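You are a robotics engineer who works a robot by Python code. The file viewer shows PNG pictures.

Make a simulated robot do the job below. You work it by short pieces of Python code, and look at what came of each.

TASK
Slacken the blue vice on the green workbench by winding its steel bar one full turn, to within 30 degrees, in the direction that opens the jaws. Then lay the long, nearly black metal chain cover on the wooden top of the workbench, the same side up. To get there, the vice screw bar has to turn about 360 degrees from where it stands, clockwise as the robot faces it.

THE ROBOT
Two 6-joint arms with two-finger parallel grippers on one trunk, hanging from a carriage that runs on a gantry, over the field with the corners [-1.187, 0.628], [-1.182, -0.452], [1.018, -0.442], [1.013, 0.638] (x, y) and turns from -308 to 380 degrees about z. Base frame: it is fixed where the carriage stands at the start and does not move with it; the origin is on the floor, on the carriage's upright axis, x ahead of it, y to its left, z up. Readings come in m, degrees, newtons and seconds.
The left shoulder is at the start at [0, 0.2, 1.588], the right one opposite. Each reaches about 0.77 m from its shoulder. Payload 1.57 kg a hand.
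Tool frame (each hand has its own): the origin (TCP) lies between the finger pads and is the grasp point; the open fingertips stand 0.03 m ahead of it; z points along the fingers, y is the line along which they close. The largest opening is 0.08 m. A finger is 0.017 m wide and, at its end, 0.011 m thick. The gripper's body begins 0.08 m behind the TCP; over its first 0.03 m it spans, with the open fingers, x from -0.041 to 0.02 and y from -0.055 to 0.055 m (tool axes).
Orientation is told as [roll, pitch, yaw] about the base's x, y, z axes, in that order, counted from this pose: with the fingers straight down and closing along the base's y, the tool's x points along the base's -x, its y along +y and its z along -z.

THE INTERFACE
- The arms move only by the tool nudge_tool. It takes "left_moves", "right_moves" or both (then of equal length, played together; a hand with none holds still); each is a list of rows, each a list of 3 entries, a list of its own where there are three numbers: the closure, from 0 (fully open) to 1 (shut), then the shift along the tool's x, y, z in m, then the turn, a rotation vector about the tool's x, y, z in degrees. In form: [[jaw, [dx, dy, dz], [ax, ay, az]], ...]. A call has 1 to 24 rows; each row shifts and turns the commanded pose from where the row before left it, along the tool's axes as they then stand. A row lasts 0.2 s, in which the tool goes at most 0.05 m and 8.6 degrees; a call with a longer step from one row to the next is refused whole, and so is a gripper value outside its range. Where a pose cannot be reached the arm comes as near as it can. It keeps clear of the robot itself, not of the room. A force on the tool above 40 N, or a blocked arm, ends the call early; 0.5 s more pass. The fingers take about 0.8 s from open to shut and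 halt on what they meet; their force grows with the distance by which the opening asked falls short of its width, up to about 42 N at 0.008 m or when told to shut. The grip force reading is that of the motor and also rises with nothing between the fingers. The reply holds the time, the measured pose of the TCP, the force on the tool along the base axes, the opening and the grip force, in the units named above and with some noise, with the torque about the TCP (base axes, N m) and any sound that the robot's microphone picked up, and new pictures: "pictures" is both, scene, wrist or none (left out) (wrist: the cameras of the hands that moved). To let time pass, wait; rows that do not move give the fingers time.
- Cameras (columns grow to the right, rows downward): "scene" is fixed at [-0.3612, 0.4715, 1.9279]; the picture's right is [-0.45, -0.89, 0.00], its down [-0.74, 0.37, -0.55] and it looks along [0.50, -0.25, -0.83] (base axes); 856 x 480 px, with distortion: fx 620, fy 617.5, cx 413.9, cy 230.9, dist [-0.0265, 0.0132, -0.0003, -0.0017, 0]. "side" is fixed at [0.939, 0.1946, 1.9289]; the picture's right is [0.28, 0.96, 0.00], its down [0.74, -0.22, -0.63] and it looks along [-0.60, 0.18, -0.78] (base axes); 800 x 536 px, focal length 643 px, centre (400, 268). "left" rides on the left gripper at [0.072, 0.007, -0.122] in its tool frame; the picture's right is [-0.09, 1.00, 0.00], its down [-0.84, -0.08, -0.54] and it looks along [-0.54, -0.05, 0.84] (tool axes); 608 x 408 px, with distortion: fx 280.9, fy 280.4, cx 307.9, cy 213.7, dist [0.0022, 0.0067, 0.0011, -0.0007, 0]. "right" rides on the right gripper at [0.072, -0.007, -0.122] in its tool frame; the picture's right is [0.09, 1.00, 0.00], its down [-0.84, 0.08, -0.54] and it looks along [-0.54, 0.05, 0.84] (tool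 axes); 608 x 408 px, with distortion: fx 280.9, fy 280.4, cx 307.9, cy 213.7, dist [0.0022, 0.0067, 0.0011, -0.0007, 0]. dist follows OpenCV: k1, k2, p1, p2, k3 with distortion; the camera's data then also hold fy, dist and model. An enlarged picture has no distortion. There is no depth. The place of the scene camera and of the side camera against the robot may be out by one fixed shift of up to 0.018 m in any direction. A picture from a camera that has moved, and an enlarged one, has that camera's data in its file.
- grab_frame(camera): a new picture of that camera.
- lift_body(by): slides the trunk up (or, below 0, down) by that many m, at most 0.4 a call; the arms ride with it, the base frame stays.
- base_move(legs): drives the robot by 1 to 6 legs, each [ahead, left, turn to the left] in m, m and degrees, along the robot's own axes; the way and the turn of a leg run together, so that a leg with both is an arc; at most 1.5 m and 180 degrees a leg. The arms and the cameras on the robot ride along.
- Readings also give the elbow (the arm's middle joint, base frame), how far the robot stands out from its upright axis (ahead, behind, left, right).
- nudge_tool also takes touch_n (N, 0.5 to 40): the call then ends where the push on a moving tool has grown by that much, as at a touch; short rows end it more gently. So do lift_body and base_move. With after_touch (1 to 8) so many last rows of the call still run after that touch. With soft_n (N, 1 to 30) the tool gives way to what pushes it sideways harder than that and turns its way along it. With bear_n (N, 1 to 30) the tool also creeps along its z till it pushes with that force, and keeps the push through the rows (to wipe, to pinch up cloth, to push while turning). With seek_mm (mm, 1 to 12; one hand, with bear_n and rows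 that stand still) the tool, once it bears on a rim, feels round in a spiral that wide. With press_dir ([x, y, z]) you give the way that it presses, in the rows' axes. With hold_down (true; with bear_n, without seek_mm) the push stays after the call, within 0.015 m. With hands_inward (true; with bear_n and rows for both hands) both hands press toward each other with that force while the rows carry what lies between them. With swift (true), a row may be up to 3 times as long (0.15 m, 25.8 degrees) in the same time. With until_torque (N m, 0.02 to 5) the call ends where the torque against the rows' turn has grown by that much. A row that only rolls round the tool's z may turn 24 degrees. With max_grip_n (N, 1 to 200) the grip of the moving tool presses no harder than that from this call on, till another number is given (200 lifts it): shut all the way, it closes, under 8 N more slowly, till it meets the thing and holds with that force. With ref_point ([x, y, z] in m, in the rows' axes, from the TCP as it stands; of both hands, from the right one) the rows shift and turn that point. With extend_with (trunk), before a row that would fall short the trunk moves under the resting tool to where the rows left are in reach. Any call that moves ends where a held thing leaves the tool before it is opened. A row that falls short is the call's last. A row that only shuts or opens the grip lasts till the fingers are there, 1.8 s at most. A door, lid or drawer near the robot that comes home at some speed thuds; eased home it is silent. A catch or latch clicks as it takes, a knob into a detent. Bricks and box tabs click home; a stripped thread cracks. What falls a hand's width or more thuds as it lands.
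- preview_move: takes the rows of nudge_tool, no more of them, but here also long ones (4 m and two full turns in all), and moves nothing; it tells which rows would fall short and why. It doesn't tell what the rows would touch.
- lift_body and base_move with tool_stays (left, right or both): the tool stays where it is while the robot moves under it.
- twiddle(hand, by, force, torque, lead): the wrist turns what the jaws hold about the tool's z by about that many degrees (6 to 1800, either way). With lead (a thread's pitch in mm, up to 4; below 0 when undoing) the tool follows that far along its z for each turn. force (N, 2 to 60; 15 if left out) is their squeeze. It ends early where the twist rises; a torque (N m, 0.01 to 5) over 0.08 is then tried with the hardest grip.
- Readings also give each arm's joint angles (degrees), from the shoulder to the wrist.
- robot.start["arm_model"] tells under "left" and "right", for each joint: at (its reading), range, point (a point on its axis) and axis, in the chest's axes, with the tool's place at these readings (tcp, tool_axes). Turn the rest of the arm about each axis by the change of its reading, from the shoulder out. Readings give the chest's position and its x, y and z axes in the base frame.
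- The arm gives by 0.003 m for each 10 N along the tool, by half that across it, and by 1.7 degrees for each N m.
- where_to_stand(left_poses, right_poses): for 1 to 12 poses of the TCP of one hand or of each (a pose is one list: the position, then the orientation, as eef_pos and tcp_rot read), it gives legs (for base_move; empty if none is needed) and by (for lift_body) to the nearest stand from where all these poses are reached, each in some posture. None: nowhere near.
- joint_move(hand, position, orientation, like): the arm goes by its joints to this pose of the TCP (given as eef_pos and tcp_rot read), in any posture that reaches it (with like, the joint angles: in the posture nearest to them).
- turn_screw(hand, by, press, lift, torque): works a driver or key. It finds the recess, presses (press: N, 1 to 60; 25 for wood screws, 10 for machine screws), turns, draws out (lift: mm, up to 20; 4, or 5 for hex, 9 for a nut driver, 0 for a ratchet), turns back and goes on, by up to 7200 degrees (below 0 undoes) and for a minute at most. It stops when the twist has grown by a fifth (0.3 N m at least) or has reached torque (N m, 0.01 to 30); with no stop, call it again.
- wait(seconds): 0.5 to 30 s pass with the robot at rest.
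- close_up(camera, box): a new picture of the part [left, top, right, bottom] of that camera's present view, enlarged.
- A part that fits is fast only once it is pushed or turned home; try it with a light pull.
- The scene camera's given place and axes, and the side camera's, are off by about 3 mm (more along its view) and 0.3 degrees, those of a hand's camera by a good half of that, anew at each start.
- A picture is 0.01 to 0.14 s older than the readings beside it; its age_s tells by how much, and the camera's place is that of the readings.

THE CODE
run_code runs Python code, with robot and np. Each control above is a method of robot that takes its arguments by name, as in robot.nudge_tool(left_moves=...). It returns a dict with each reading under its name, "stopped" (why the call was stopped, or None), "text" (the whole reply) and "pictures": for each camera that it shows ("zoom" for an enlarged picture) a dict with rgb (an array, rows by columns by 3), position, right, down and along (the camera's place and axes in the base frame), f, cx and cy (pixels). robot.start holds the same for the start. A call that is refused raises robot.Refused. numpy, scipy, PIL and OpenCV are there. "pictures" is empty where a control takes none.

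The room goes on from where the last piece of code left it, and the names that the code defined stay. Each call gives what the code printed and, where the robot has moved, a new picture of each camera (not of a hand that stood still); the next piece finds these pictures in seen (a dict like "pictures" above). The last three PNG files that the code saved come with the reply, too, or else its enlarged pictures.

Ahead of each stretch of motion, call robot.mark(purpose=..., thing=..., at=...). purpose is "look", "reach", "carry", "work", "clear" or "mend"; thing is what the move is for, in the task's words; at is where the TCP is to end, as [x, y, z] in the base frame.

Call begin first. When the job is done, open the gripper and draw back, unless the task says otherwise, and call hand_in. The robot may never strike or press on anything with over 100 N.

Request:
begin()

```text
The code runs in /workdir/runs/start0.
clock: 0.0
left_eef_pos: [0.3105, 0.4542, 0.9997]
left_tcp_rot: [0.1, 0.1, 0.0]
left_ft_force: [-0.4, 0.1, 0.1]
left_torque: [0.0, 0.01, 0.02]
left_gripper_width: 0.0801
left_gripper_force: 0.0
left_joint angles: [39.2, 42.5, 0.0, 12.4, 0.0, -55.0, -39.2]
left_elbow: [0.1787, 0.3473, 1.3858]
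right_eef_pos: [0.3347, 0.0238, 0.9997]
right_tcp_rot: [0.0, -0.1, 0.0]
right_ft_force: [1.0, -0.1, -0.6]
right_torque: [0.01, -0.01, 0.0]
right_gripper_width: 0.08
right_gripper_force: 0.1
right_joint angles: [-33.7, 42.5, 0.0, 12.5, 0.0, -55.0, 33.7]
right_elbow: [0.1894, -0.0725, 1.3884]
trunk travel left (down, up): [-0.587, 0.049]
robot x, y, heading: [0.0032, 0.0038, 0.1]
stands out: [0.386, 0.094, 0.509, 0.287]
chest position: [0.0001, -0.0012, 1.5875]
chest axes: [[1.0, 0.0, 0.0], [0.0, 1.0, 0.0], [0.0, 0.0, 1.0]]
at 0 s; pictures: scene, right, left, side
```

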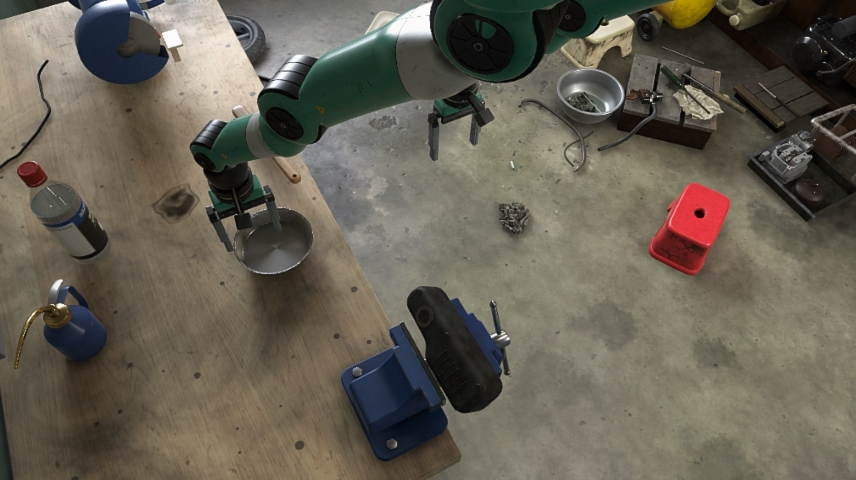

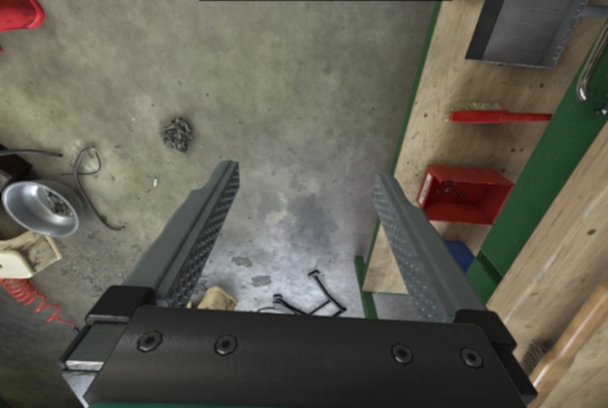

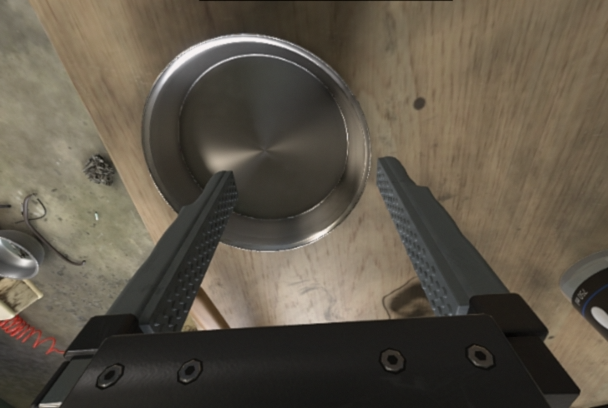

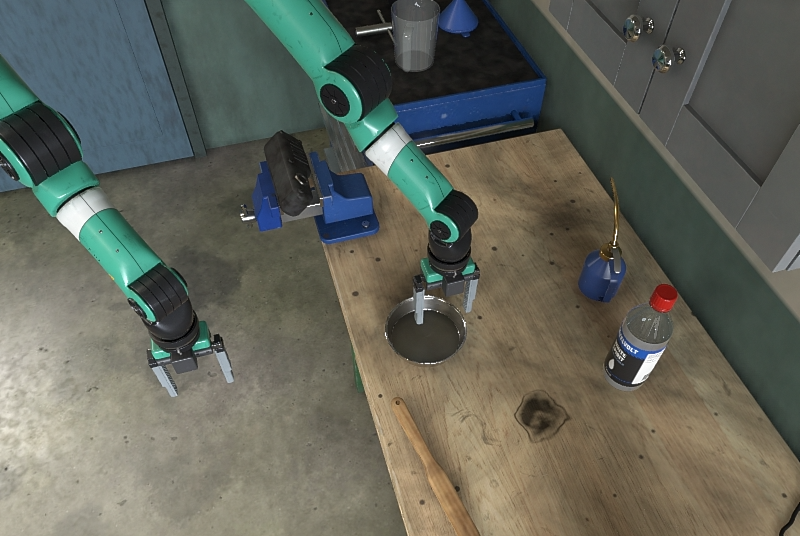

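```python
from PIL import Image
import json
print(robot.start.keys())
print(json.dumps(robot.start['arm_model'],default=str))
for k,v in robot.start['pictures'].items():
    print(k,{a:b for a,b in v.items() if a!='rgb'})
z1=robot.close_up(camera='scene',box=[320,260,540,480])
z2=robot.close_up(camera='side',box=[220,110,400,260])
for z in (z1,z2):
    print({a:(b if a!='rgb' else b.shape) for a,b in z['pictures']['zoom'].items()})
```

```text
dict_keys(['stopped', 'text', 'clock', 'left_eef_pos', 'left_tcp_rot', 'left_ft_force', 'left_torque', 'left_gripper_width', 'left_gripper_force', 'left_joint angles', 'left_elbow', 'right_eef_pos', 'right_tcp_rot', 'right_ft_force', 'right_torque', 'right_gripper_width', 'right_gripper_force', 'right_joint angles', 'right_elbow', 'trunk travel left (down, up)', 'robot x, y, heading', 'stands out', 'chest position', 'chest axes', 'pictures', 'arm_model'])
{"left": {"at": [39.19, 42.5, 0.0, 12.42, -0.01, -55.0, -39.2], "range": [[-107.0, 107.0], [-66.0, 124.0], [0.0, 0.0], [2.0, 147.0], [-164.0, 164.0], [-55.0, 115.0], [-172.0, 172.0]], "point": [[0.0, 0.1996, 0.0952], [0.0, 0.1996, 0.0], [0.0476, 0.2384, -0.067], [0.1777, 0.3445, -0.2007], [0.2105, 0.3712, -0.2713], [0.3119, 0.4539, -0.3632], [0.3118, 0.4538, -0.4332]], "axis": [[0.0, 0.0, 1.0], [0.632, -0.775, 0.0], [0.0, 0.0, 0.0], [0.632, -0.775, 0.0], [-0.6342, -0.5171, 0.5748], [0.6319, -0.7751, -0.0002], [0.0013, 0.0008, 1.0]], "slides": [false, false, false, false, false, false, false], "tcp": [0.3116, 0.4537, -0.5882], "tool_axes": [[-1.0, 0.0001, 0.0013], [0.0001, 1.0, -0.0008], [-0.0013, -0.0008, -1.0]]}, "right": {"at": [-33.73, 42.55, 0.0, 12.46, 0.0, -55.0, 33.73], "range": [[-107.0, 107.0], [-66.0, 124.0], [0.0, 0.0], [2.0, 147.0], [-164.0, 164.0], [-55.0, 115.0], [-172.0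, 172.0]], "point": [[0.0, -0.1996, 0.0952], [0.0, -0.1996, 0.0], [0.0511, -0.1655, -0.0669], [0.1908, -0.0722, -0.2005], [0.2261, -0.0486, -0.2711], [0.3351, 0.0241, -0.3627], [0.3351, 0.0241, -0.4327]], "axis": [[0.0, 0.0, -1.0], [0.5553, -0.8317, 0.0], [0.0, 0.0, 0.0], [0.5553, -0.8317, 0.0], [0.6813, 0.4549, -0.5735], [0.5553, -0.8317, 0.0], [0.0001, 0.0, -1.0]], "slides": [false, false, false, false, false, false, false], "tcp": [0.3351, 0.0241, -0.5877], "tool_axes": [[-1.0, 0.0, -0.0001], [0.0, 1.0, 0.0], [0.0001, 0.0, -1.0]]}}
scene {'position': array([-0.3612,  0.4715,  1.9279]), 'right': array([-0.4494, -0.8934,  0.    ]), 'down': array([-0.7432,  0.3738, -0.5548]), 'along': array([ 0.4957, -0.2493, -0.832 ]), 'f': 620.0, 'cx': 413.9, 'cy': 230.9, 'fy': 617.5, 'dist': array([-0.0265,  0.0132, -0.0003, -0.0017,  0.    ]), 'model': 'radial', 'age_s': 0.041}
right {'position': array([0.2634, 0.0163, 1.1218]), 'right': array([-0.0928,  0.9956, -0.0015]), 'down': array([0.8362, 0.0787, 0.5427]), 'along': array([ 0.5405,  0.0492, -0.8399]), 'f': 280.9, 'cx': 307.9, 'cy': 213.7, 'fy': 280.4, 'dist': array([ 0.0022,  0.0067,  0.0011, -0.0007,  0.    ]), 'model': 'radial', 'age_s': 0.023}
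left {'position': array([0.2408, 0.4601, 1.1218]), 'right': array([ 0.091 ,  0.9958, -0.0013]), 'down': array([ 0.8377, -0.0759,  0.5408]), 'along': array([ 0.5385, -0.0504, -0.8411]), 'f': 280.9, 'cx': 307.9, 'cy': 213.7, 'fy': 280.4, 'dist': array([ 0.0022,  0.0067,  0.0011, -0.0007,  0.    ]), 'model': 'radial', 'age_s': 0.027}
side {'position': array([0.939 , 0.1946, 1.9289]), 'right': array([0.2828, 0.9592, 0.    ]), 'down': array([ 0.7449, -0.2196, -0.63  ]), 'along': array([-0.6043,  0.1782, -0.7766]), 'f': 642.9, 'cx': 400.0, 'cy': 268.0, 'age_s': 0.03}
{'position': array([-0.3612,  0.4715,  1.9279]), 'right': array([-0.4494, -0.8934,  0.    ]), 'down': array([-0.7432,  0.3738, -0.5548]), 'along': array([ 0.4957, -0.2493, -0.832 ]), 'f': 1335.4, 'cx': 392.4, 'cy': -63.0, 'age_s': 0.041, 'rgb': (479, 856, 3)}
{'position': array([0.939 , 0.1946, 1.9289]), 'right': array([0.2828, 0.9592, 0.    ]), 'down': array([ 0.7449, -0.2196, -0.63  ]), 'along': array([-0.6043,  0.1782, -0.7766]), 'f': 2297.3, 'cx': 721.6, 'cy': 564.6, 'age_s': 0.03, 'rgb': (536, 800, 3)}
at 0 s; pictures: 002_zoom.png, 003_zoom.png
```

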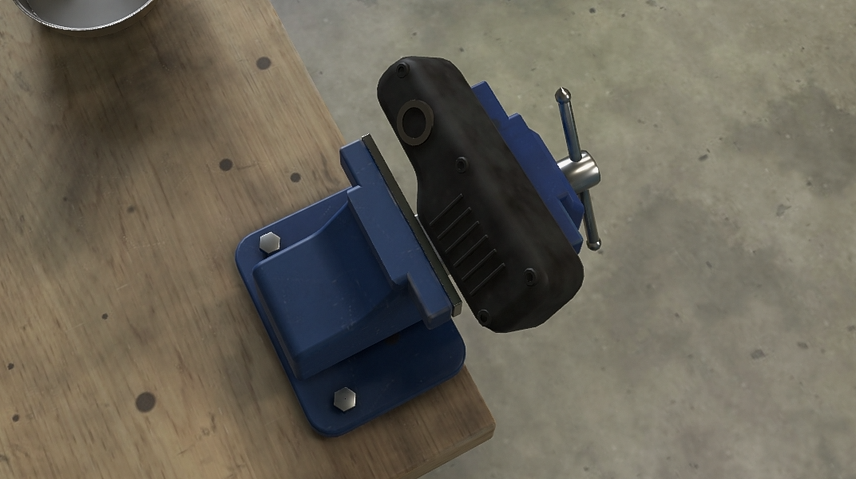

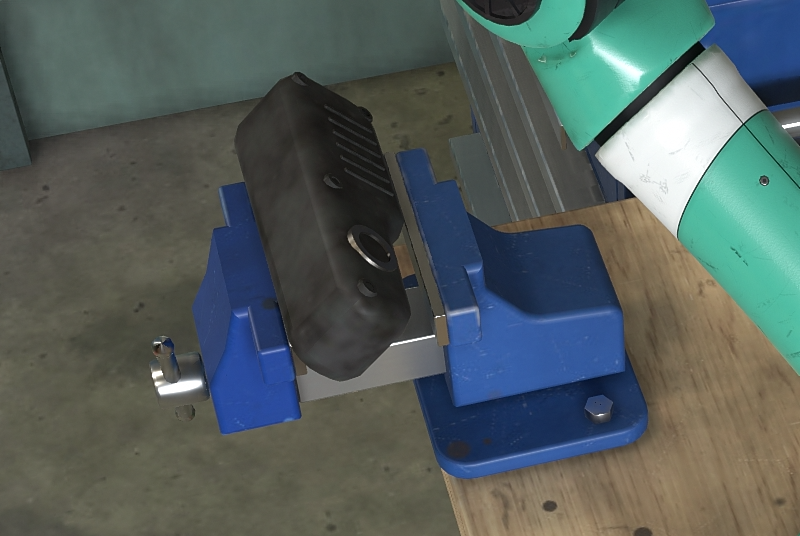

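```python
import cv2
from scipy.spatial.transform import Rotation as Rot
def ray(c,u,v):
    fx=c['f']; fy=c.get('fy',fx)
    if 'dist' in c:
        K=np.array([[fx,0,c['cx']],[0,fy,c['cy']],[0,0,1]])
        x,y=cv2.undistortPoints(np.array([[[u,v]]],float),K,np.array(c['dist'],float))[0,0]
    else:
        x=(u-c['cx'])/fx; y=(v-c['cy'])/fy
    d=np.array(c['along'])+x*np.array(c['right'])+y*np.array(c['down'])
    return np.array(c['position'],float),d/np.linalg.norm(d)
def proj(c,p):
    q=np.array(p,float)-c['position']
    P=np.array([q@c['right'],q@c['down'],q@c['along']])
    fx=c['f']; fy=c.get('fy',fx)
    x,y=P[0]/P[2],P[1]/P[2]
    if 'dist' in c:
        k1,k2,p1,p2,k3=c['dist']; r2=x*x+y*y
        s=1+k1*r2+k2*r2*r2+k3*r2**3
        x,y=x*s+2*p1*x*y+p2*(r2+2*x*x), y*s+p1*(r2+2*y*y)+2*p2*x*y
    return np.array([fx*x+c['cx'],fy*y+c['cy']])
def tri(*obs):
    A=np.zeros((3,3));b=np.zeros(3);R=[]
    for c,u,v in obs:
        o,d=ray(c,u,v);M=np.eye(3)-np.outer(d,d);A+=M;b+=M@o;R.append((o,M))
    p=np.linalg.solve(A,b)
    return p.round(4),[round(float(np.linalg.norm(M@(p-o))),4) for o,M in R]
def onplane(c,u,v,val,ax=2):
    o,d=ray(c,u,v);return (o+d*(val-o[ax])/d[ax]).round(4)
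Z1=z1['pictures']['zoom'];Z2=z2['pictures']['zoom']
A=robot.close_up(camera='scene',box=[440,290,560,385])['pictures']['zoom']
B=robot.close_up(camera='side',box=[215,180,315,247])['pictures']['zoom']
C=robot.close_up(camera='scene',box=[380,280,530,420])['pictures']['zoom']
for z in (A,B,C): print(z['f'],z['cx'],z['cy'])
```

```text
3093.7 -3.5 -296.2
5143.2 1480.0 704.0
2101.4 287.4 -167.3
at 0 s; pictures: 004_zoom.png, 005_zoom.png, 006_zoom.png
```

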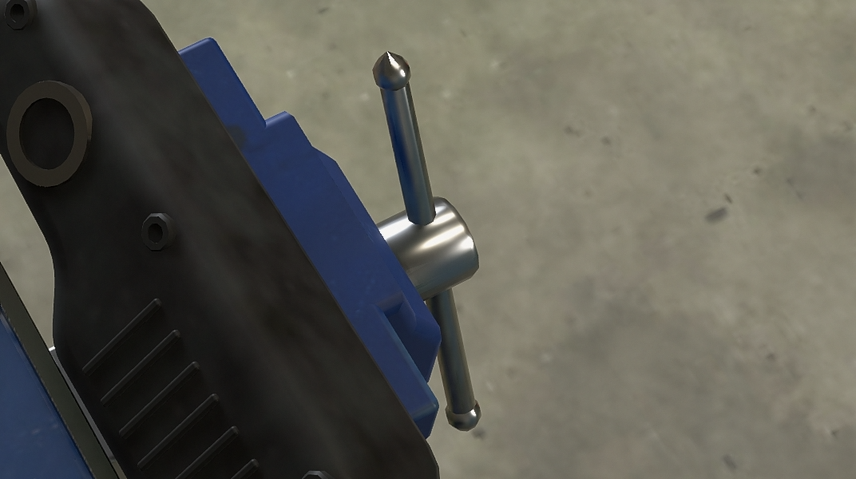

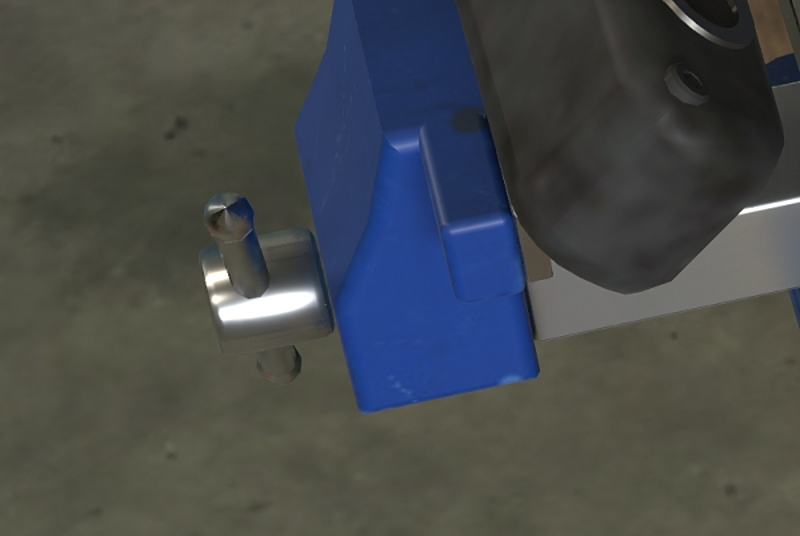

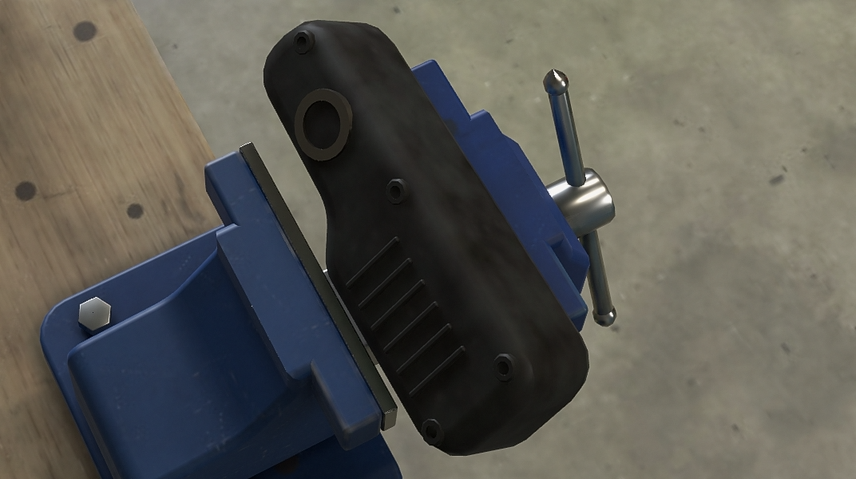

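```python
print('ball up',tri((A,391.5,71),(B,229,216)))
print('ball low',tri((A,463,414),(B,279,362)))
print('bar in hub',tri((A,422,216),(B,250,284)))
print('ring',tri((Z1,415,122),(Z2,372,247)))
print('boss tip',tri((Z1,402,68),(Z2,368,288)))
print('boss mid',tri((Z1,461.5,163.5),(Z2,333,181)))
print('boss far',tri((Z1,531,276),(Z2,301,77)))
print('boss far2',tri((Z1,483,316),(Z2,367,112)))
print('bolt',tri((Z1,269,241),(Z2,599,405)))
print('fixed jaw plate +x top corner',tri((Z1,366,136),(Z2,440,317)))
print('fixed jaw blue +x top corner',tri((Z1,341,149),(Z2,479,309)))
print('mov jaw blue +x top corner',tri((A,212,39),(B,447,226)))
S=robot.start['pictures']['scene'];D=robot.start['pictures']['side']
print('stain',tri((S,177,203),(D,541,415)))
print('brush hole',tri((S,296,177),(D,398,402)))
print('cap',tri((S,29,170),(D,665,292)))
E=robot.close_up(camera='side',box=[240,120,360,230])['pictures']['zoom']
F=robot.close_up(camera='side',box=[300,110,660,400])['pictures']['zoom']
G=robot.close_up(camera='scene',box=[0,200,500,480])['pictures']['zoom']
```

```text
ball up (array([-0.0064,  0.1498,  1.0184]), [0.0014, 0.0014])
ball low (array([-0.082 ,  0.1493,  0.8874]), [0.0012, 0.0012])
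bar in hub (array([-0.0367,  0.1491,  0.9639]), [0.0013, 0.0013])
ring (array([0.0029, 0.2716, 1.069 ]), [0.0011, 0.0011])
boss tip (array([0.0418, 0.2626, 1.0769]), [0.0014, 0.0014])
boss mid (array([-0.0437,  0.26  ,  1.0796]), [0.0012, 0.0012])
boss far (array([-0.1345,  0.258 ,  1.0818]), [0.0015, 0.0015])
boss far2 (array([-0.1347,  0.292 ,  1.0479]), [0.0018, 0.0018])
bolt (array([0.0228, 0.3876, 0.9288]), [0.0012, 0.0012])
fixed jaw plate +x top corner (array([0.0258, 0.3002, 1.0296]), [0.0015, 0.0015])
fixed jaw blue +x top corner (array([0.0251, 0.3216, 1.029 ]), [0.0021, 0.0021])
mov jaw blue +x top corner (array([0.025 , 0.2006, 1.0309]), [0.0016, 0.0016])
stain (array([0.5262, 0.5686, 0.9075]), [0.0014, 0.0014])
brush hole (array([0.4505, 0.3329, 0.944 ]), [0.0021, 0.0021])
cap (array([0.491 , 0.7442, 1.1494]), [0.001, 0.001])
at 0 s; pictures: 007_zoom.png, 008_zoom.png, 009_zoom.png
```

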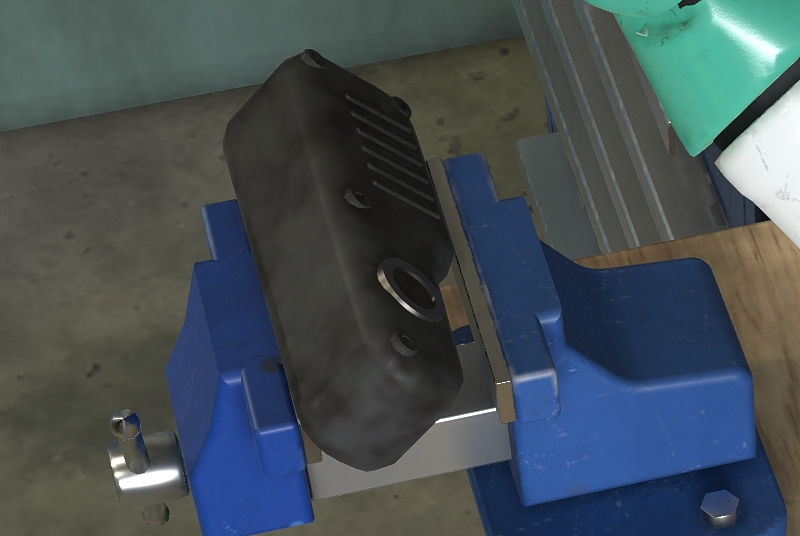

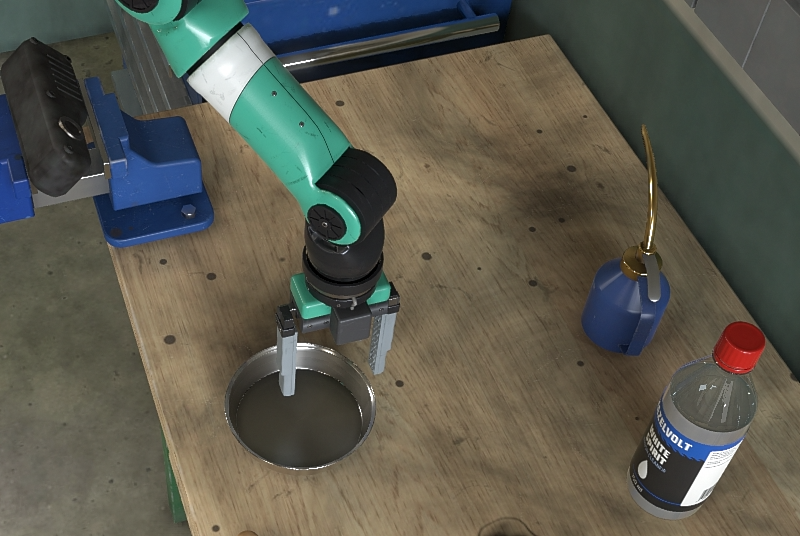

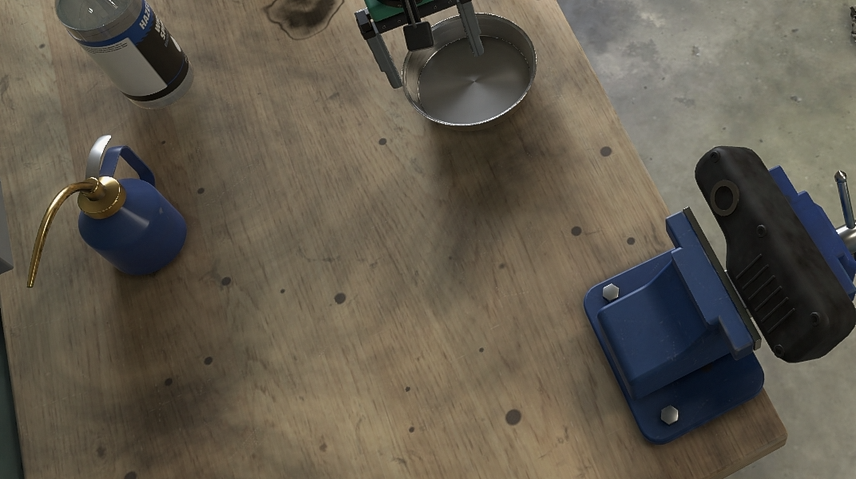

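```python
def avgzoom(cam,box,n=6):
    L=[robot.close_up(camera=cam,box=box)['pictures']['zoom'] for _ in range(n)]
    z=dict(L[0]); z['rgb']=np.mean([l['rgb'].astype(float) for l in L],0); return z
def bright(z,name,g=0.5,hi=160,s=1.0):
    a=(np.clip(z['rgb'].astype(float)/hi,0,1)**g*255).astype(np.uint8)
    im=Image.fromarray(a)
    if s!=1: im=im.resize((int(im.width*s),int(im.height*s)),Image.BICUBIC)
    im.save(name)
H=avgzoom('side',[250,125,330,222]); bright(H,'h.png',0.8,110,1.5)
I=avgzoom('scene',[395,280,515,418]); bright(I,'i.png',0.8,80,1.5)
print(H['f'],H['cx'],H['cy'],I['f'],I['cx'],I['cy'])
```

```text
3552.5 1007.8 790.2 2133.5 285.6 -169.9
at 0 s; pictures: h.png, i.png
```

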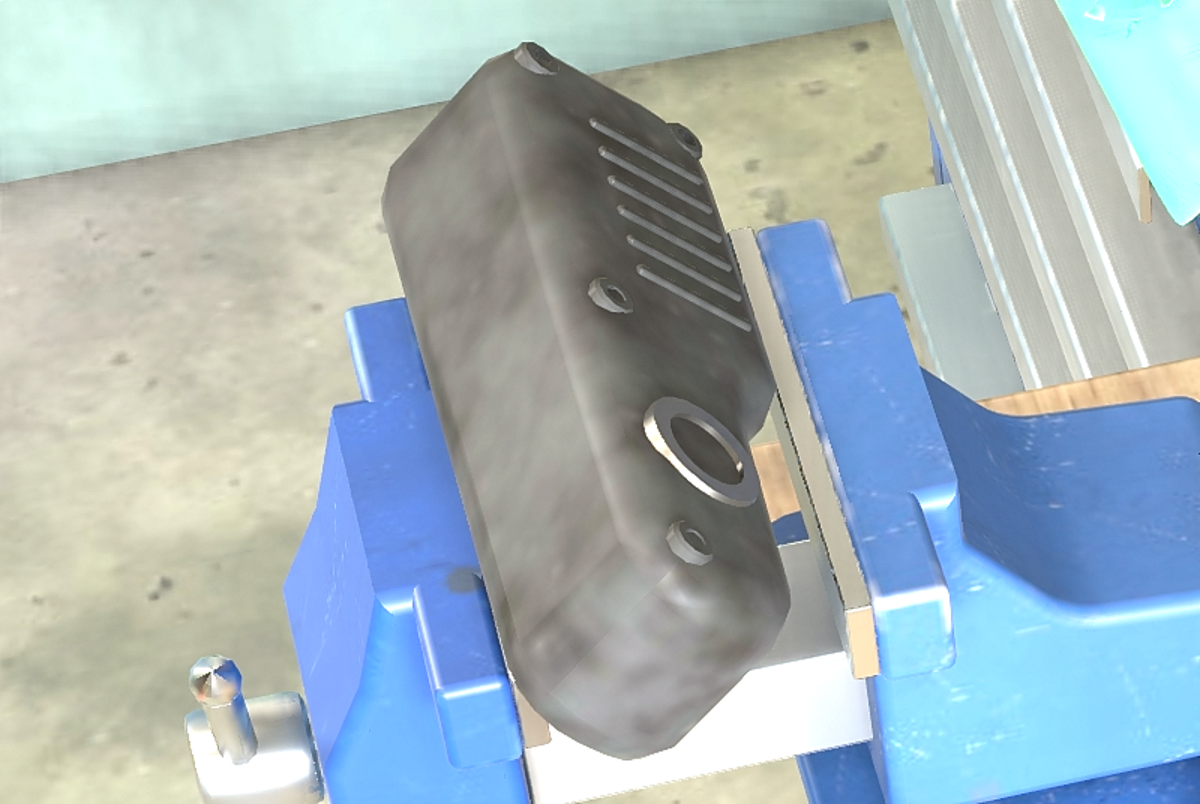

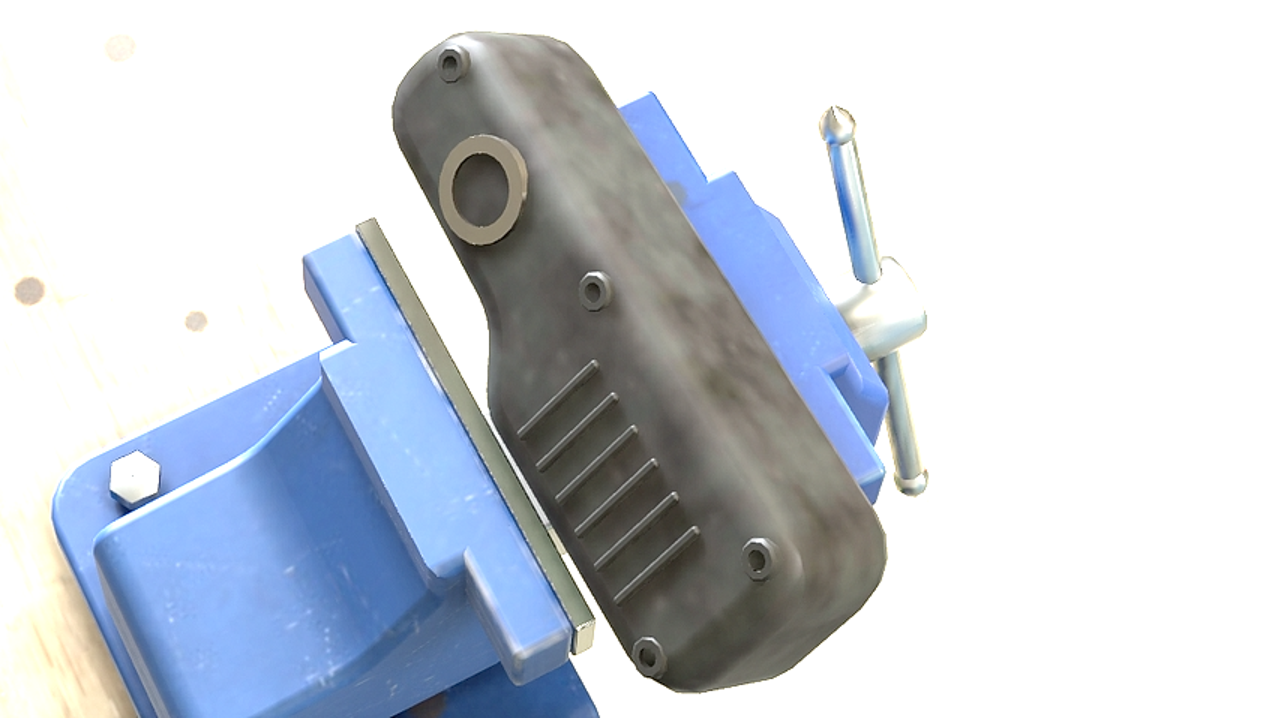

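```python
def h(u,v): return (H,(u+.5)/1.5-.5,(v+.5)/1.5-.5)
def i_(u,v): return (I,(u+.5)/1.5-.5,(v+.5)/1.5-.5)
pts={}
for nm,a,b in [('rib1a',(640,270),(596,364)),('rib1b',(748,327),(521,436)),('rib6a',(593,122),(696,530)),('rib6b',(700,181),(618,601)),
               ('ring',(705,450),(480,190)),('bt',(696,540),(450,65)),('bm',(615,294),(593,292)),('bf',(541,55),(756,560)),('bf2',(688,138),(647,657)),
               ('plate+x in',(845,610),(374,218)),('plate+x out',(870,606),(356,225)),('plate-x in',(729,232),(594,621)),('plate-x out',(752,228),(576,629)),
               ('mj+x',(437,686),(653,92)),('mj-x',(347,311),(886,468))]:
    p,e=tri(h(*a),i_(*b));pts[nm]=p;print(nm,p,e)
P=np.array([pts[k] for k in ('rib1a','rib1b','rib6a','rib6b')]);print(np.linalg.svd(P-P.mean(0))[2][2])
P=np.array([pts[k] for k in ('bt','bm','bf','bf2')]);print(np.linalg.svd(P-P.mean(0))[2][2])
# silhouettes
for nm,o in [('Lside1',h(410,320)),('Lside2',h(483,580)),('Rside1',h(729,232)),('Rside2',h(775,385)),('Rnarrow',h(788,590)),('sc right1',i_(620,110)),('sc right2',i_(860,490)),('sc left wide',i_(500,435)),('sc left wide2',i_(620,645)),('sc left narrow',i_(420,180))]:
    print(nm,[onplane(*o,z) for z in (1.02,1.04,1.06)])
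print('near end outline on x planes')
for uv in [(505,665),(530,705),(585,745),(630,758),(675,745),(750,670),(775,645),(790,600)]:
    print(uv,[onplane(*h(*uv),x,0) for x in (0.04,0.05,0.056)])
print('far end outline')
for uv in [(383,205),(390,165),(485,62),(520,48),(640,102)]:
    print(uv,[onplane(*h(*uv),x,0) for x in (-0.14,-0.15,-0.156)])
for uv in [(887,560),(875,595),(790,670),(700,692),(675,690)]:
    print(uv,[onplane(*i_(*uv),x,0) for x in (-0.14,-0.15,-0.156)])
print('slide',[ [onplane(*h(*uv),x,0) for x in (-0.02,-0.025)] for uv in [(843,652),(872,740)]], [onplane(*h(808,541),x,0) for x in (-0.068,-0.063)])
print('mov plate',onplane(*h(550,742),0.026,0),onplane(*h(525,746),0.026,0),onplane(*h(855,678),0.026,0))
```

```text
rib1a [-0.0612  0.2689  1.0708] [0.0015, 0.0015]
rib1b [-0.0622  0.2927  1.0457] [0.0015, 0.0015]
rib6a [-0.117   0.2677  1.0721] [0.0015, 0.0015]
rib6b [-0.1179  0.2915  1.0469] [0.0017, 0.0017]
ring [0.0031 0.2725 1.0686] [0.0011, 0.0011]
bt [0.0405 0.2638 1.0766] [0.0014, 0.0014]
bm [-0.0445  0.261   1.0793] [0.0013, 0.0013]
bf [-0.1344  0.2593  1.0814] [0.0013, 0.0013]
bf2 [-0.1354  0.2918  1.0467] [0.0017, 0.0017]
plate+x in [0.0255 0.2972 1.0305] [0.0013, 0.0013]
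plate+x out [0.0259 0.3031 1.0305] [0.0013, 0.0013]
plate-x in [-0.1155  0.2968  1.0308] [0.0015, 0.0015]
plate-x out [-0.1153  0.3026  1.031 ] [0.0015, 0.0015]
mj+x [0.0244 0.2001 1.0318] [0.0012, 0.0012]
mj-x [-0.1138  0.199   1.0306] [0.0017, 0.0017]
[ 2.22029685e-04 -7.26328498e-01 -6.87347702e-01]
[-4.46881619e-05 -7.28905068e-01 -6.84614783e-01]
Lside1 [array([-0.1175,  0.2155,  1.02  ]), array([-0.0943,  0.2151,  1.04  ]), array([-0.071 ,  0.2146,  1.06  ])]
Lside2 [array([-0.0196,  0.2177,  1.02  ]), array([0.0015, 0.2172, 1.04  ]), array([0.0226, 0.2167, 1.06  ])]
Rside1 [array([-0.1277,  0.2994,  1.02  ]), array([-0.1043,  0.2971,  1.04  ]), array([-0.0808,  0.2948,  1.06  ])]
Rside2 [array([-0.0677,  0.2993,  1.02  ]), array([-0.0455,  0.297 ,  1.04  ]), array([-0.0234,  0.2947,  1.06  ])]
Rnarrow [array([0.0046, 0.2878, 1.02  ]), array([0.0252, 0.2858, 1.04  ]), array([0.0458, 0.2837, 1.06  ])]
sc right1 [array([0.0284, 0.2077, 1.02  ]), array([0.0198, 0.2135, 1.04  ]), array([0.0112, 0.2193, 1.06  ])]
sc right2 [array([-0.1135,  0.2044,  1.02  ]), array([-0.119 ,  0.2103,  1.04  ]), array([-0.1244,  0.2162,  1.06  ])]
sc left wide [array([-0.0506,  0.2915,  1.02  ]), array([-0.0574,  0.2954,  1.04  ]), array([-0.0643,  0.2994,  1.06  ])]
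sc left wide2 [array([-0.1223,  0.2899,  1.02  ]), array([-0.1276,  0.2939,  1.04  ]), array([-0.1329,  0.2979,  1.06  ])]
sc left narrow [array([0.035 , 0.2753, 1.02  ]), array([0.0263, 0.2796, 1.04  ]), array([0.0176, 0.2839, 1.06  ])]
near end outline on x planes
(505, 665) [array([0.04  , 0.2172, 1.0489]), array([0.05  , 0.217 , 1.0587]), array([0.056 , 0.2168, 1.0646])]
(530, 705) [array([0.04  , 0.221 , 1.0346]), array([0.05  , 0.2207, 1.0446]), array([0.056 , 0.2205, 1.0505])]
(585, 745) [array([0.04  , 0.2317, 1.018 ]), array([0.05  , 0.2313, 1.0282]), array([0.056 , 0.231 , 1.0342])]
(630, 758) [array([0.04  , 0.2415, 1.0107]), array([0.05  , 0.241 , 1.0209]), array([0.056 , 0.2406, 1.027 ])]
(675, 745) [array([0.04  , 0.2524, 1.0119]), array([0.05  , 0.2518, 1.0221]), array([0.056 , 0.2514, 1.0282])]
(750, 670) [array([0.04  , 0.2727, 1.0314]), array([0.05  , 0.2719, 1.0413]), array([0.056 , 0.2713, 1.0473])]
(775, 645) [array([0.04  , 0.2794, 1.0378]), array([0.05  , 0.2785, 1.0477]), array([0.056 , 0.2779, 1.0536])]
(790, 600) [array([0.04  , 0.2844, 1.0511]), array([0.05  , 0.2834, 1.0609]), array([0.056 , 0.2828, 1.0667])]
far end outline
(383, 205) [array([-0.14  ,  0.2153,  1.0392]), array([-0.15  ,  0.2155,  1.031 ]), array([-0.156 ,  0.2156,  1.0261])]
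(390, 165) [array([-0.14  ,  0.2191,  1.0513]), array([-0.15  ,  0.2193,  1.0432]), array([-0.156 ,  0.2194,  1.0383])]
(485, 62) [array([-0.14  ,  0.247 ,  1.0775]), array([-0.15  ,  0.2475,  1.0696]), array([-0.156 ,  0.2478,  1.0649])]
(520, 48) [array([-0.14  ,  0.2561,  1.0798]), array([-0.15  ,  0.2567,  1.0719]), array([-0.156 ,  0.257 ,  1.0672])]
(640, 102) [array([-0.14  ,  0.2833,  1.0565]), array([-0.15  ,  0.2841,  1.0484]), array([-0.156 ,  0.2846,  1.0435])]
(887, 560) [array([-0.14  ,  0.2138,  1.0389]), array([-0.15  ,  0.2255,  1.0791]), array([-0.156 ,  0.2324,  1.1032])]
(875, 595) [array([-0.14  ,  0.2137,  1.0089]), array([-0.15  ,  0.2254,  1.0505]), array([-0.156 ,  0.2324,  1.0754])]
(790, 670) [array([-0.14  ,  0.2388,  0.9746]), array([-0.15  ,  0.2493,  1.0177]), array([-0.156 ,  0.2557,  1.0435])]
(700, 692) [array([-0.14  ,  0.272 ,  1.0012]), array([-0.15  ,  0.281 ,  1.0431]), array([-0.156 ,  0.2864,  1.0682])]
(675, 690) [array([-0.14  ,  0.2814,  1.0167]), array([-0.15  ,  0.29  ,  1.0579]), array([-0.156 ,  0.2952,  1.0827])]
slide [[array([-0.02  ,  0.3017,  0.9711]), array([-0.025 ,  0.3022,  0.9661])], [array([-0.02  ,  0.306 ,  0.9379]), array([-0.025 ,  0.3066,  0.9327])]] [array([-0.068 ,  0.302 ,  0.9651]), array([-0.063 ,  0.3015,  0.9698])]
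mov plate [0.026  0.2243 1.0072] [0.026  0.2183 1.0076] [0.026  0.2986 1.0076]
at 0 s; pictures: none, as the robot has not moved
```

```python
R0=np.diag([-1.,1.,-1.])
def rpy2R(r): return Rot.from_euler('xyz',r,degrees=True).as_matrix()@R0
def R2rpy(R): return Rot.from_matrix(R@R0.T).as_euler('xyz',degrees=True)
st=robot.start
from PIL import ImageDraw
tiles=[];CZ={}
for hand in ('left','right'):
    p=np.array(st[hand+'_eef_pos']);R=rpy2R(st[hand+'_tcp_rot'])
    for cn,c in (('scene',S),('side',D)):
        u,v=proj(c,p)
        z=avgzoom(cn,[int(u-60),int(v-40),int(u+60),int(v+35)],3);CZ[hand,cn]=z
        im=Image.fromarray((np.clip(z['rgb']/220,0,1)**0.8*255).astype(np.uint8));d=ImageDraw.Draw(im)
        for sy in (-1,1):
            for yy in (0.04,0.051):
                for xx in (-0.0085,0.0085):
                    a,b=proj(z,p+R@[xx,sy*yy,0.03]);d.ellipse([a-2,b-2,a+2,b+2],fill='red')
        tiles.append(im)
for k in (0,1):
    W=Image.new('RGB',(856+800,536));W.paste(tiles[2*k],(0,0));W.paste(tiles[2*k+1],(856,0));W.save(f'cal{k}.png')
```

```text
at 0 s; pictures: cal0.png, cal1.png
```

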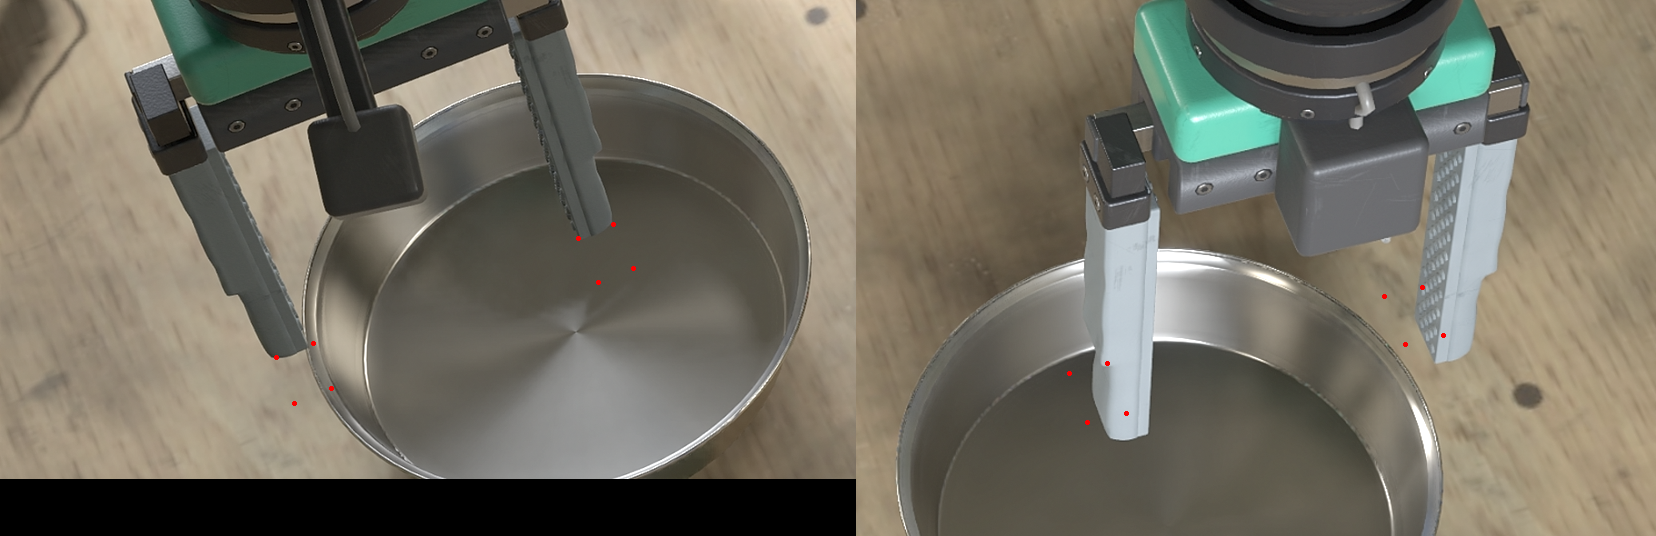

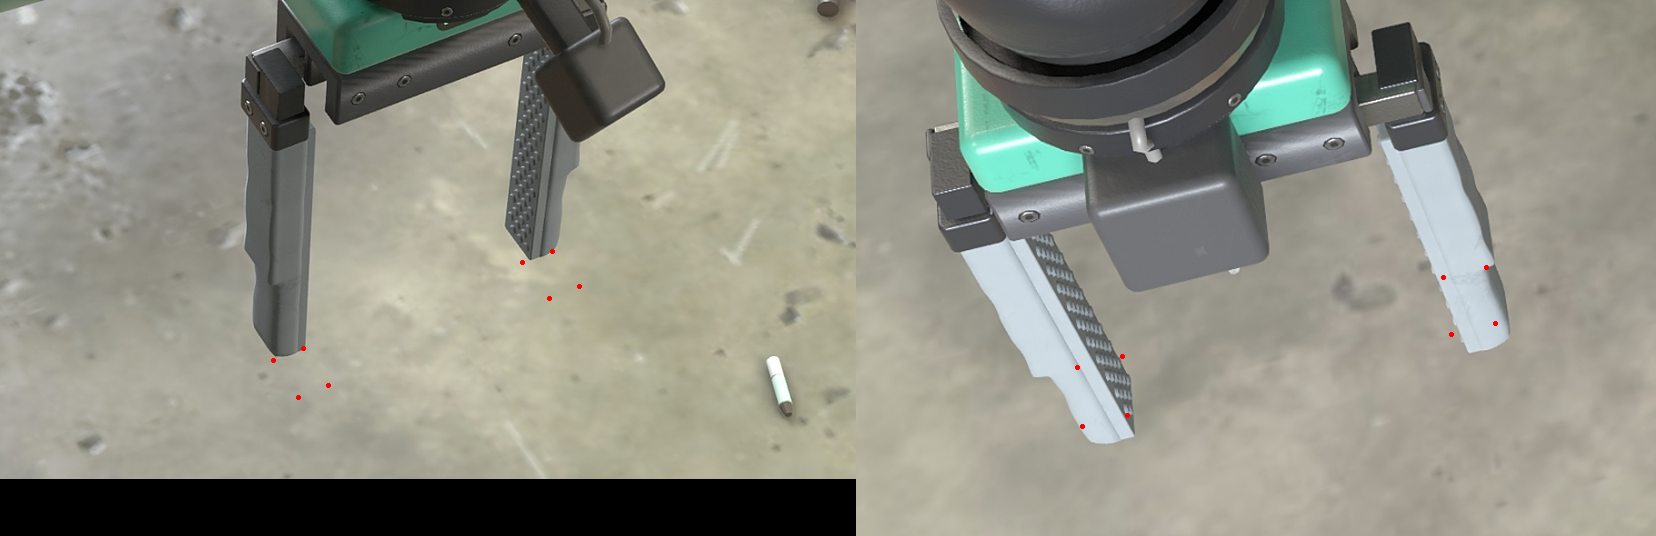

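```python
obs={('left',1):((304,350),(1436,362)),('left',-1):((580,240),(1149,435)),('right',1):((305,348),(1469,352)),('right',-1):((530,260),(1135,436))}
sh=[]
for (hand,sy),(a,b) in obs.items():
    p=np.array(st[hand+'_eef_pos'])+rpy2R(st[hand+'_tcp_rot'])@[0,sy*0.04,0.03]
    c1=dict(CZ[hand,'scene']);c2=dict(CZ[hand,'side'])
    c1['position']=c1['position']+[0.008,0,0];c2['position']=c2['position']-[0.008,0,0]
    q,e=tri((c1,*a),(c2,b[0]-856,b[1]));print(hand,sy,(p-q).round(4),e);sh.append(p-q)
SH=np.mean(sh,0);print(SH)
L0=st['pictures']['left']
k1,_=tri((G,383,141.5),(F,399,383.5));print('knot',k1+SH,proj(L0,k1+SH),proj(L0,k1),'seen 419,103')
for nm,a,b in [('k2',(605,151),(169,340)),('k3',(576,231),(211,276)),('k4',(340,298),(427,256)),('k5',(226,281),(533,283)),('k6',(513,417),(340,103))]:
    q,e=tri((G,*a),(F,*b));print(nm,(q+SH).round(4),e)
zt=0.907
for nm,c,uv in [('corner',S,(461,456)),('back corner',D,(561,129)),('vice base',Z1,(237,250)),('vice base2',Z1,(325,437)),('oil',S,(82,342)),('bowl',S,(277,248)),('edge',D,(405,530))]:
    print(nm,(onplane(c,*uv,zt)+SH).round(3))
for zz in (0.8,0.9,1.0): print('cart',onplane(D,545,80,zz),onplane(D,415,62,zz))
J=robot.close_up(camera='side',box=[150,0,570,200])
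```

```text
left 1 [-0.0118 -0.0036 -0.0055] [0.0006, 0.0006]
left -1 [-0.0123 -0.0012 -0.0056] [0.0012, 0.0012]
right 1 [-0.0109 -0.0038 -0.0075] [0.0009, 0.0009]
right -1 [-0.011  -0.0022 -0.0073] [0.0008, 0.0008]
[-0.0115     -0.00272382 -0.00647493]
knot [0.2923     0.53807618 0.89892507] [417.68848258 103.23552481] [422.34130368 120.65962504] seen 419,103
k2 [0.1699 0.322  0.8995] [0.0003, 0.0003]
k3 [0.0963 0.3881 0.8996] [0.0009, 0.0009]
k4 [0.1367 0.631  0.8988] [0.0013, 0.0013]
k5 [0.2071 0.7302 0.8985] [0.001, 0.001]
k6 [-0.064   0.5504  0.9721] [0.0403, 0.0403]
corner [-0.186  0.29   0.901]
back corner [-0.181  0.935  0.901]
vice base [0.024 0.407 0.901]
vice base2 [-0.137  0.406  0.901]
oil [0.287 0.796 0.901]
bowl [0.319 0.419 0.901]
edge [0.632 0.287 0.901]
cart [-0.5062  1.0689  0.8   ] [-0.7038  0.7268  0.8   ]
cart [-0.3782  0.9914  0.9   ] [-0.5583  0.6797  0.9   ]
cart [-0.2502  0.914   1.    ] [-0.4128  0.6325  1.    ]
at 0 s; pictures: 034_zoom.png
```

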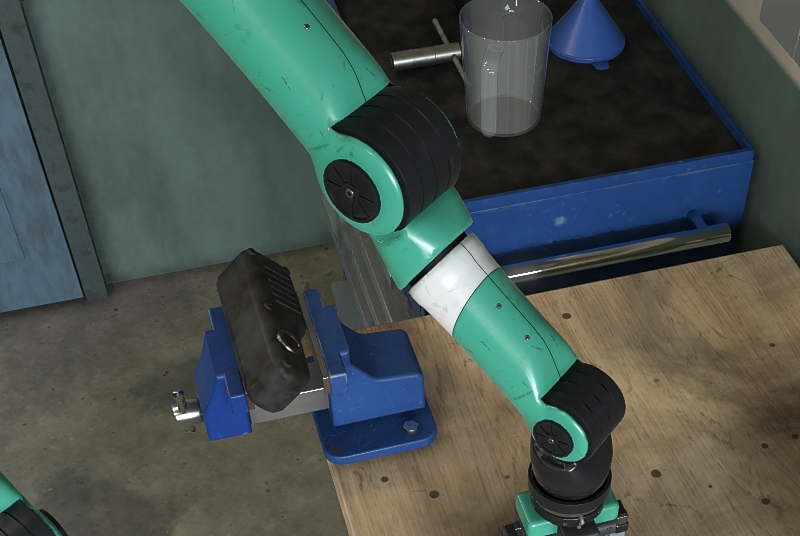

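```python
SH=np.array([-0.0115,-0.0024,-0.0062])
def fix(c,cam):
    c=dict(c); c['position']=np.array(c['position'])+SH+(np.array([0.0003,0.0013,0]) if cam=='scene' else -np.array([0.0003,0.0013,0])); return c
Hf,If=fix(H,'side'),fix(I,'scene')
def hf(u,v): return (Hf,(u+.5)/1.5-.5,(v+.5)/1.5-.5)
def if_(u,v): return (If,(u+.5)/1.5-.5,(v+.5)/1.5-.5)
print(tri(hf(640,270),if_(596,364)))
n=np.array([0,0.7275,0.686]);n/=np.linalg.norm(n)
a=np.array([0.9995,0.0215,-0.0233]);a-=n*(a@n);a/=np.linalg.norm(a)
s=np.cross(n,a);print(a,s,n)
Rc=np.c_[a,s,n]; Oc=pts['bf']+SH-0.003*n
for k in ('bt','bm','bf','bf2','ring','rib1a','rib1b','rib6a','rib6b','plate-x in','plate+x in'): print(k,(Rc.T@(pts[k]+SH-Oc)).round(4))
print('mov edge',(Rc.T@(np.array([-0.127,0.2205,1.0245])-Oc)).round(4))
def rect(c,O,e1,e2,r1,r2,sc=5000,hi=90):
    U,V=np.meshgrid(np.arange(r1[0],r1[1],1/sc),np.arange(r2[0],r2[1],1/sc))
    P=O+U[...,None]*e1+V[...,None]*e2-c['position']
    zz=P@c['along'];mx=c['f']*(P@c['right'])/zz+c['cx'];my=c.get('fy',c['f'])*(P@c['down'])/zz+c['cy']
    im=cv2.remap(c['rgb'].astype(np.float32),mx.astype(np.float32),my.astype(np.float32),cv2.INTER_CUBIC)
    im=Image.fromarray((np.clip(im/hi,0,1)**0.8*255).astype(np.uint8));d=ImageDraw.Draw(im)
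    for u in np.arange(np.ceil(r1[0]*100),r1[1]*100):
        for v in np.arange(np.ceil(r2[0]*100),r2[1]*100):
            x,y=(u/100-r1[0])*sc,(v/100-r2[0])*sc;d.ellipse([x-1.5,y-1.5,x+1.5,y+1.5],fill='red' if (u==0 or v==0) else 'yellow')
    return im
rect(If,Oc-0.004*n,a,s,(-0.03,0.21),(-0.04,0.08)).save('r1.png')
rect(Hf,Oc-0.010*s,a,-n,(-0.03,0.21),(-0.03,0.08),hi=110).save('r2.png')
rect(If,Oc-0.010*s,a,-n,(-0.03,0.21),(-0.03,0.08),hi=90).save('r3.png')
```

```text
(array([-0.0725,  0.2664,  1.0645]), [0.0002, 0.0002])
[ 0.99949737  0.02174918 -0.02306492] [-0.03170201  0.68570585 -0.72718806] [0.         0.72755375 0.68605068]
bt [0.175 0.001 0.003]
bm [ 0.0899 -0.0002  0.0028]
bf [-0.    -0.     0.003]
bf2 [0.0005 0.0476 0.0028]
ring [0.138  0.014  0.0038]
rib1a [0.0736 0.012  0.0027]
rib1b [0.0737 0.0466 0.0028]
rib6a [0.0178 0.012  0.0027]
rib6b [0.018  0.0466 0.0028]
plate-x in [ 0.0209  0.0619 -0.0044]
plate+x in [ 0.1618  0.0579 -0.0043]
mov edge [ 0.0193  0.0113 -0.0583]
at 0 s; pictures: r1.png, r2.png, r3.png
```

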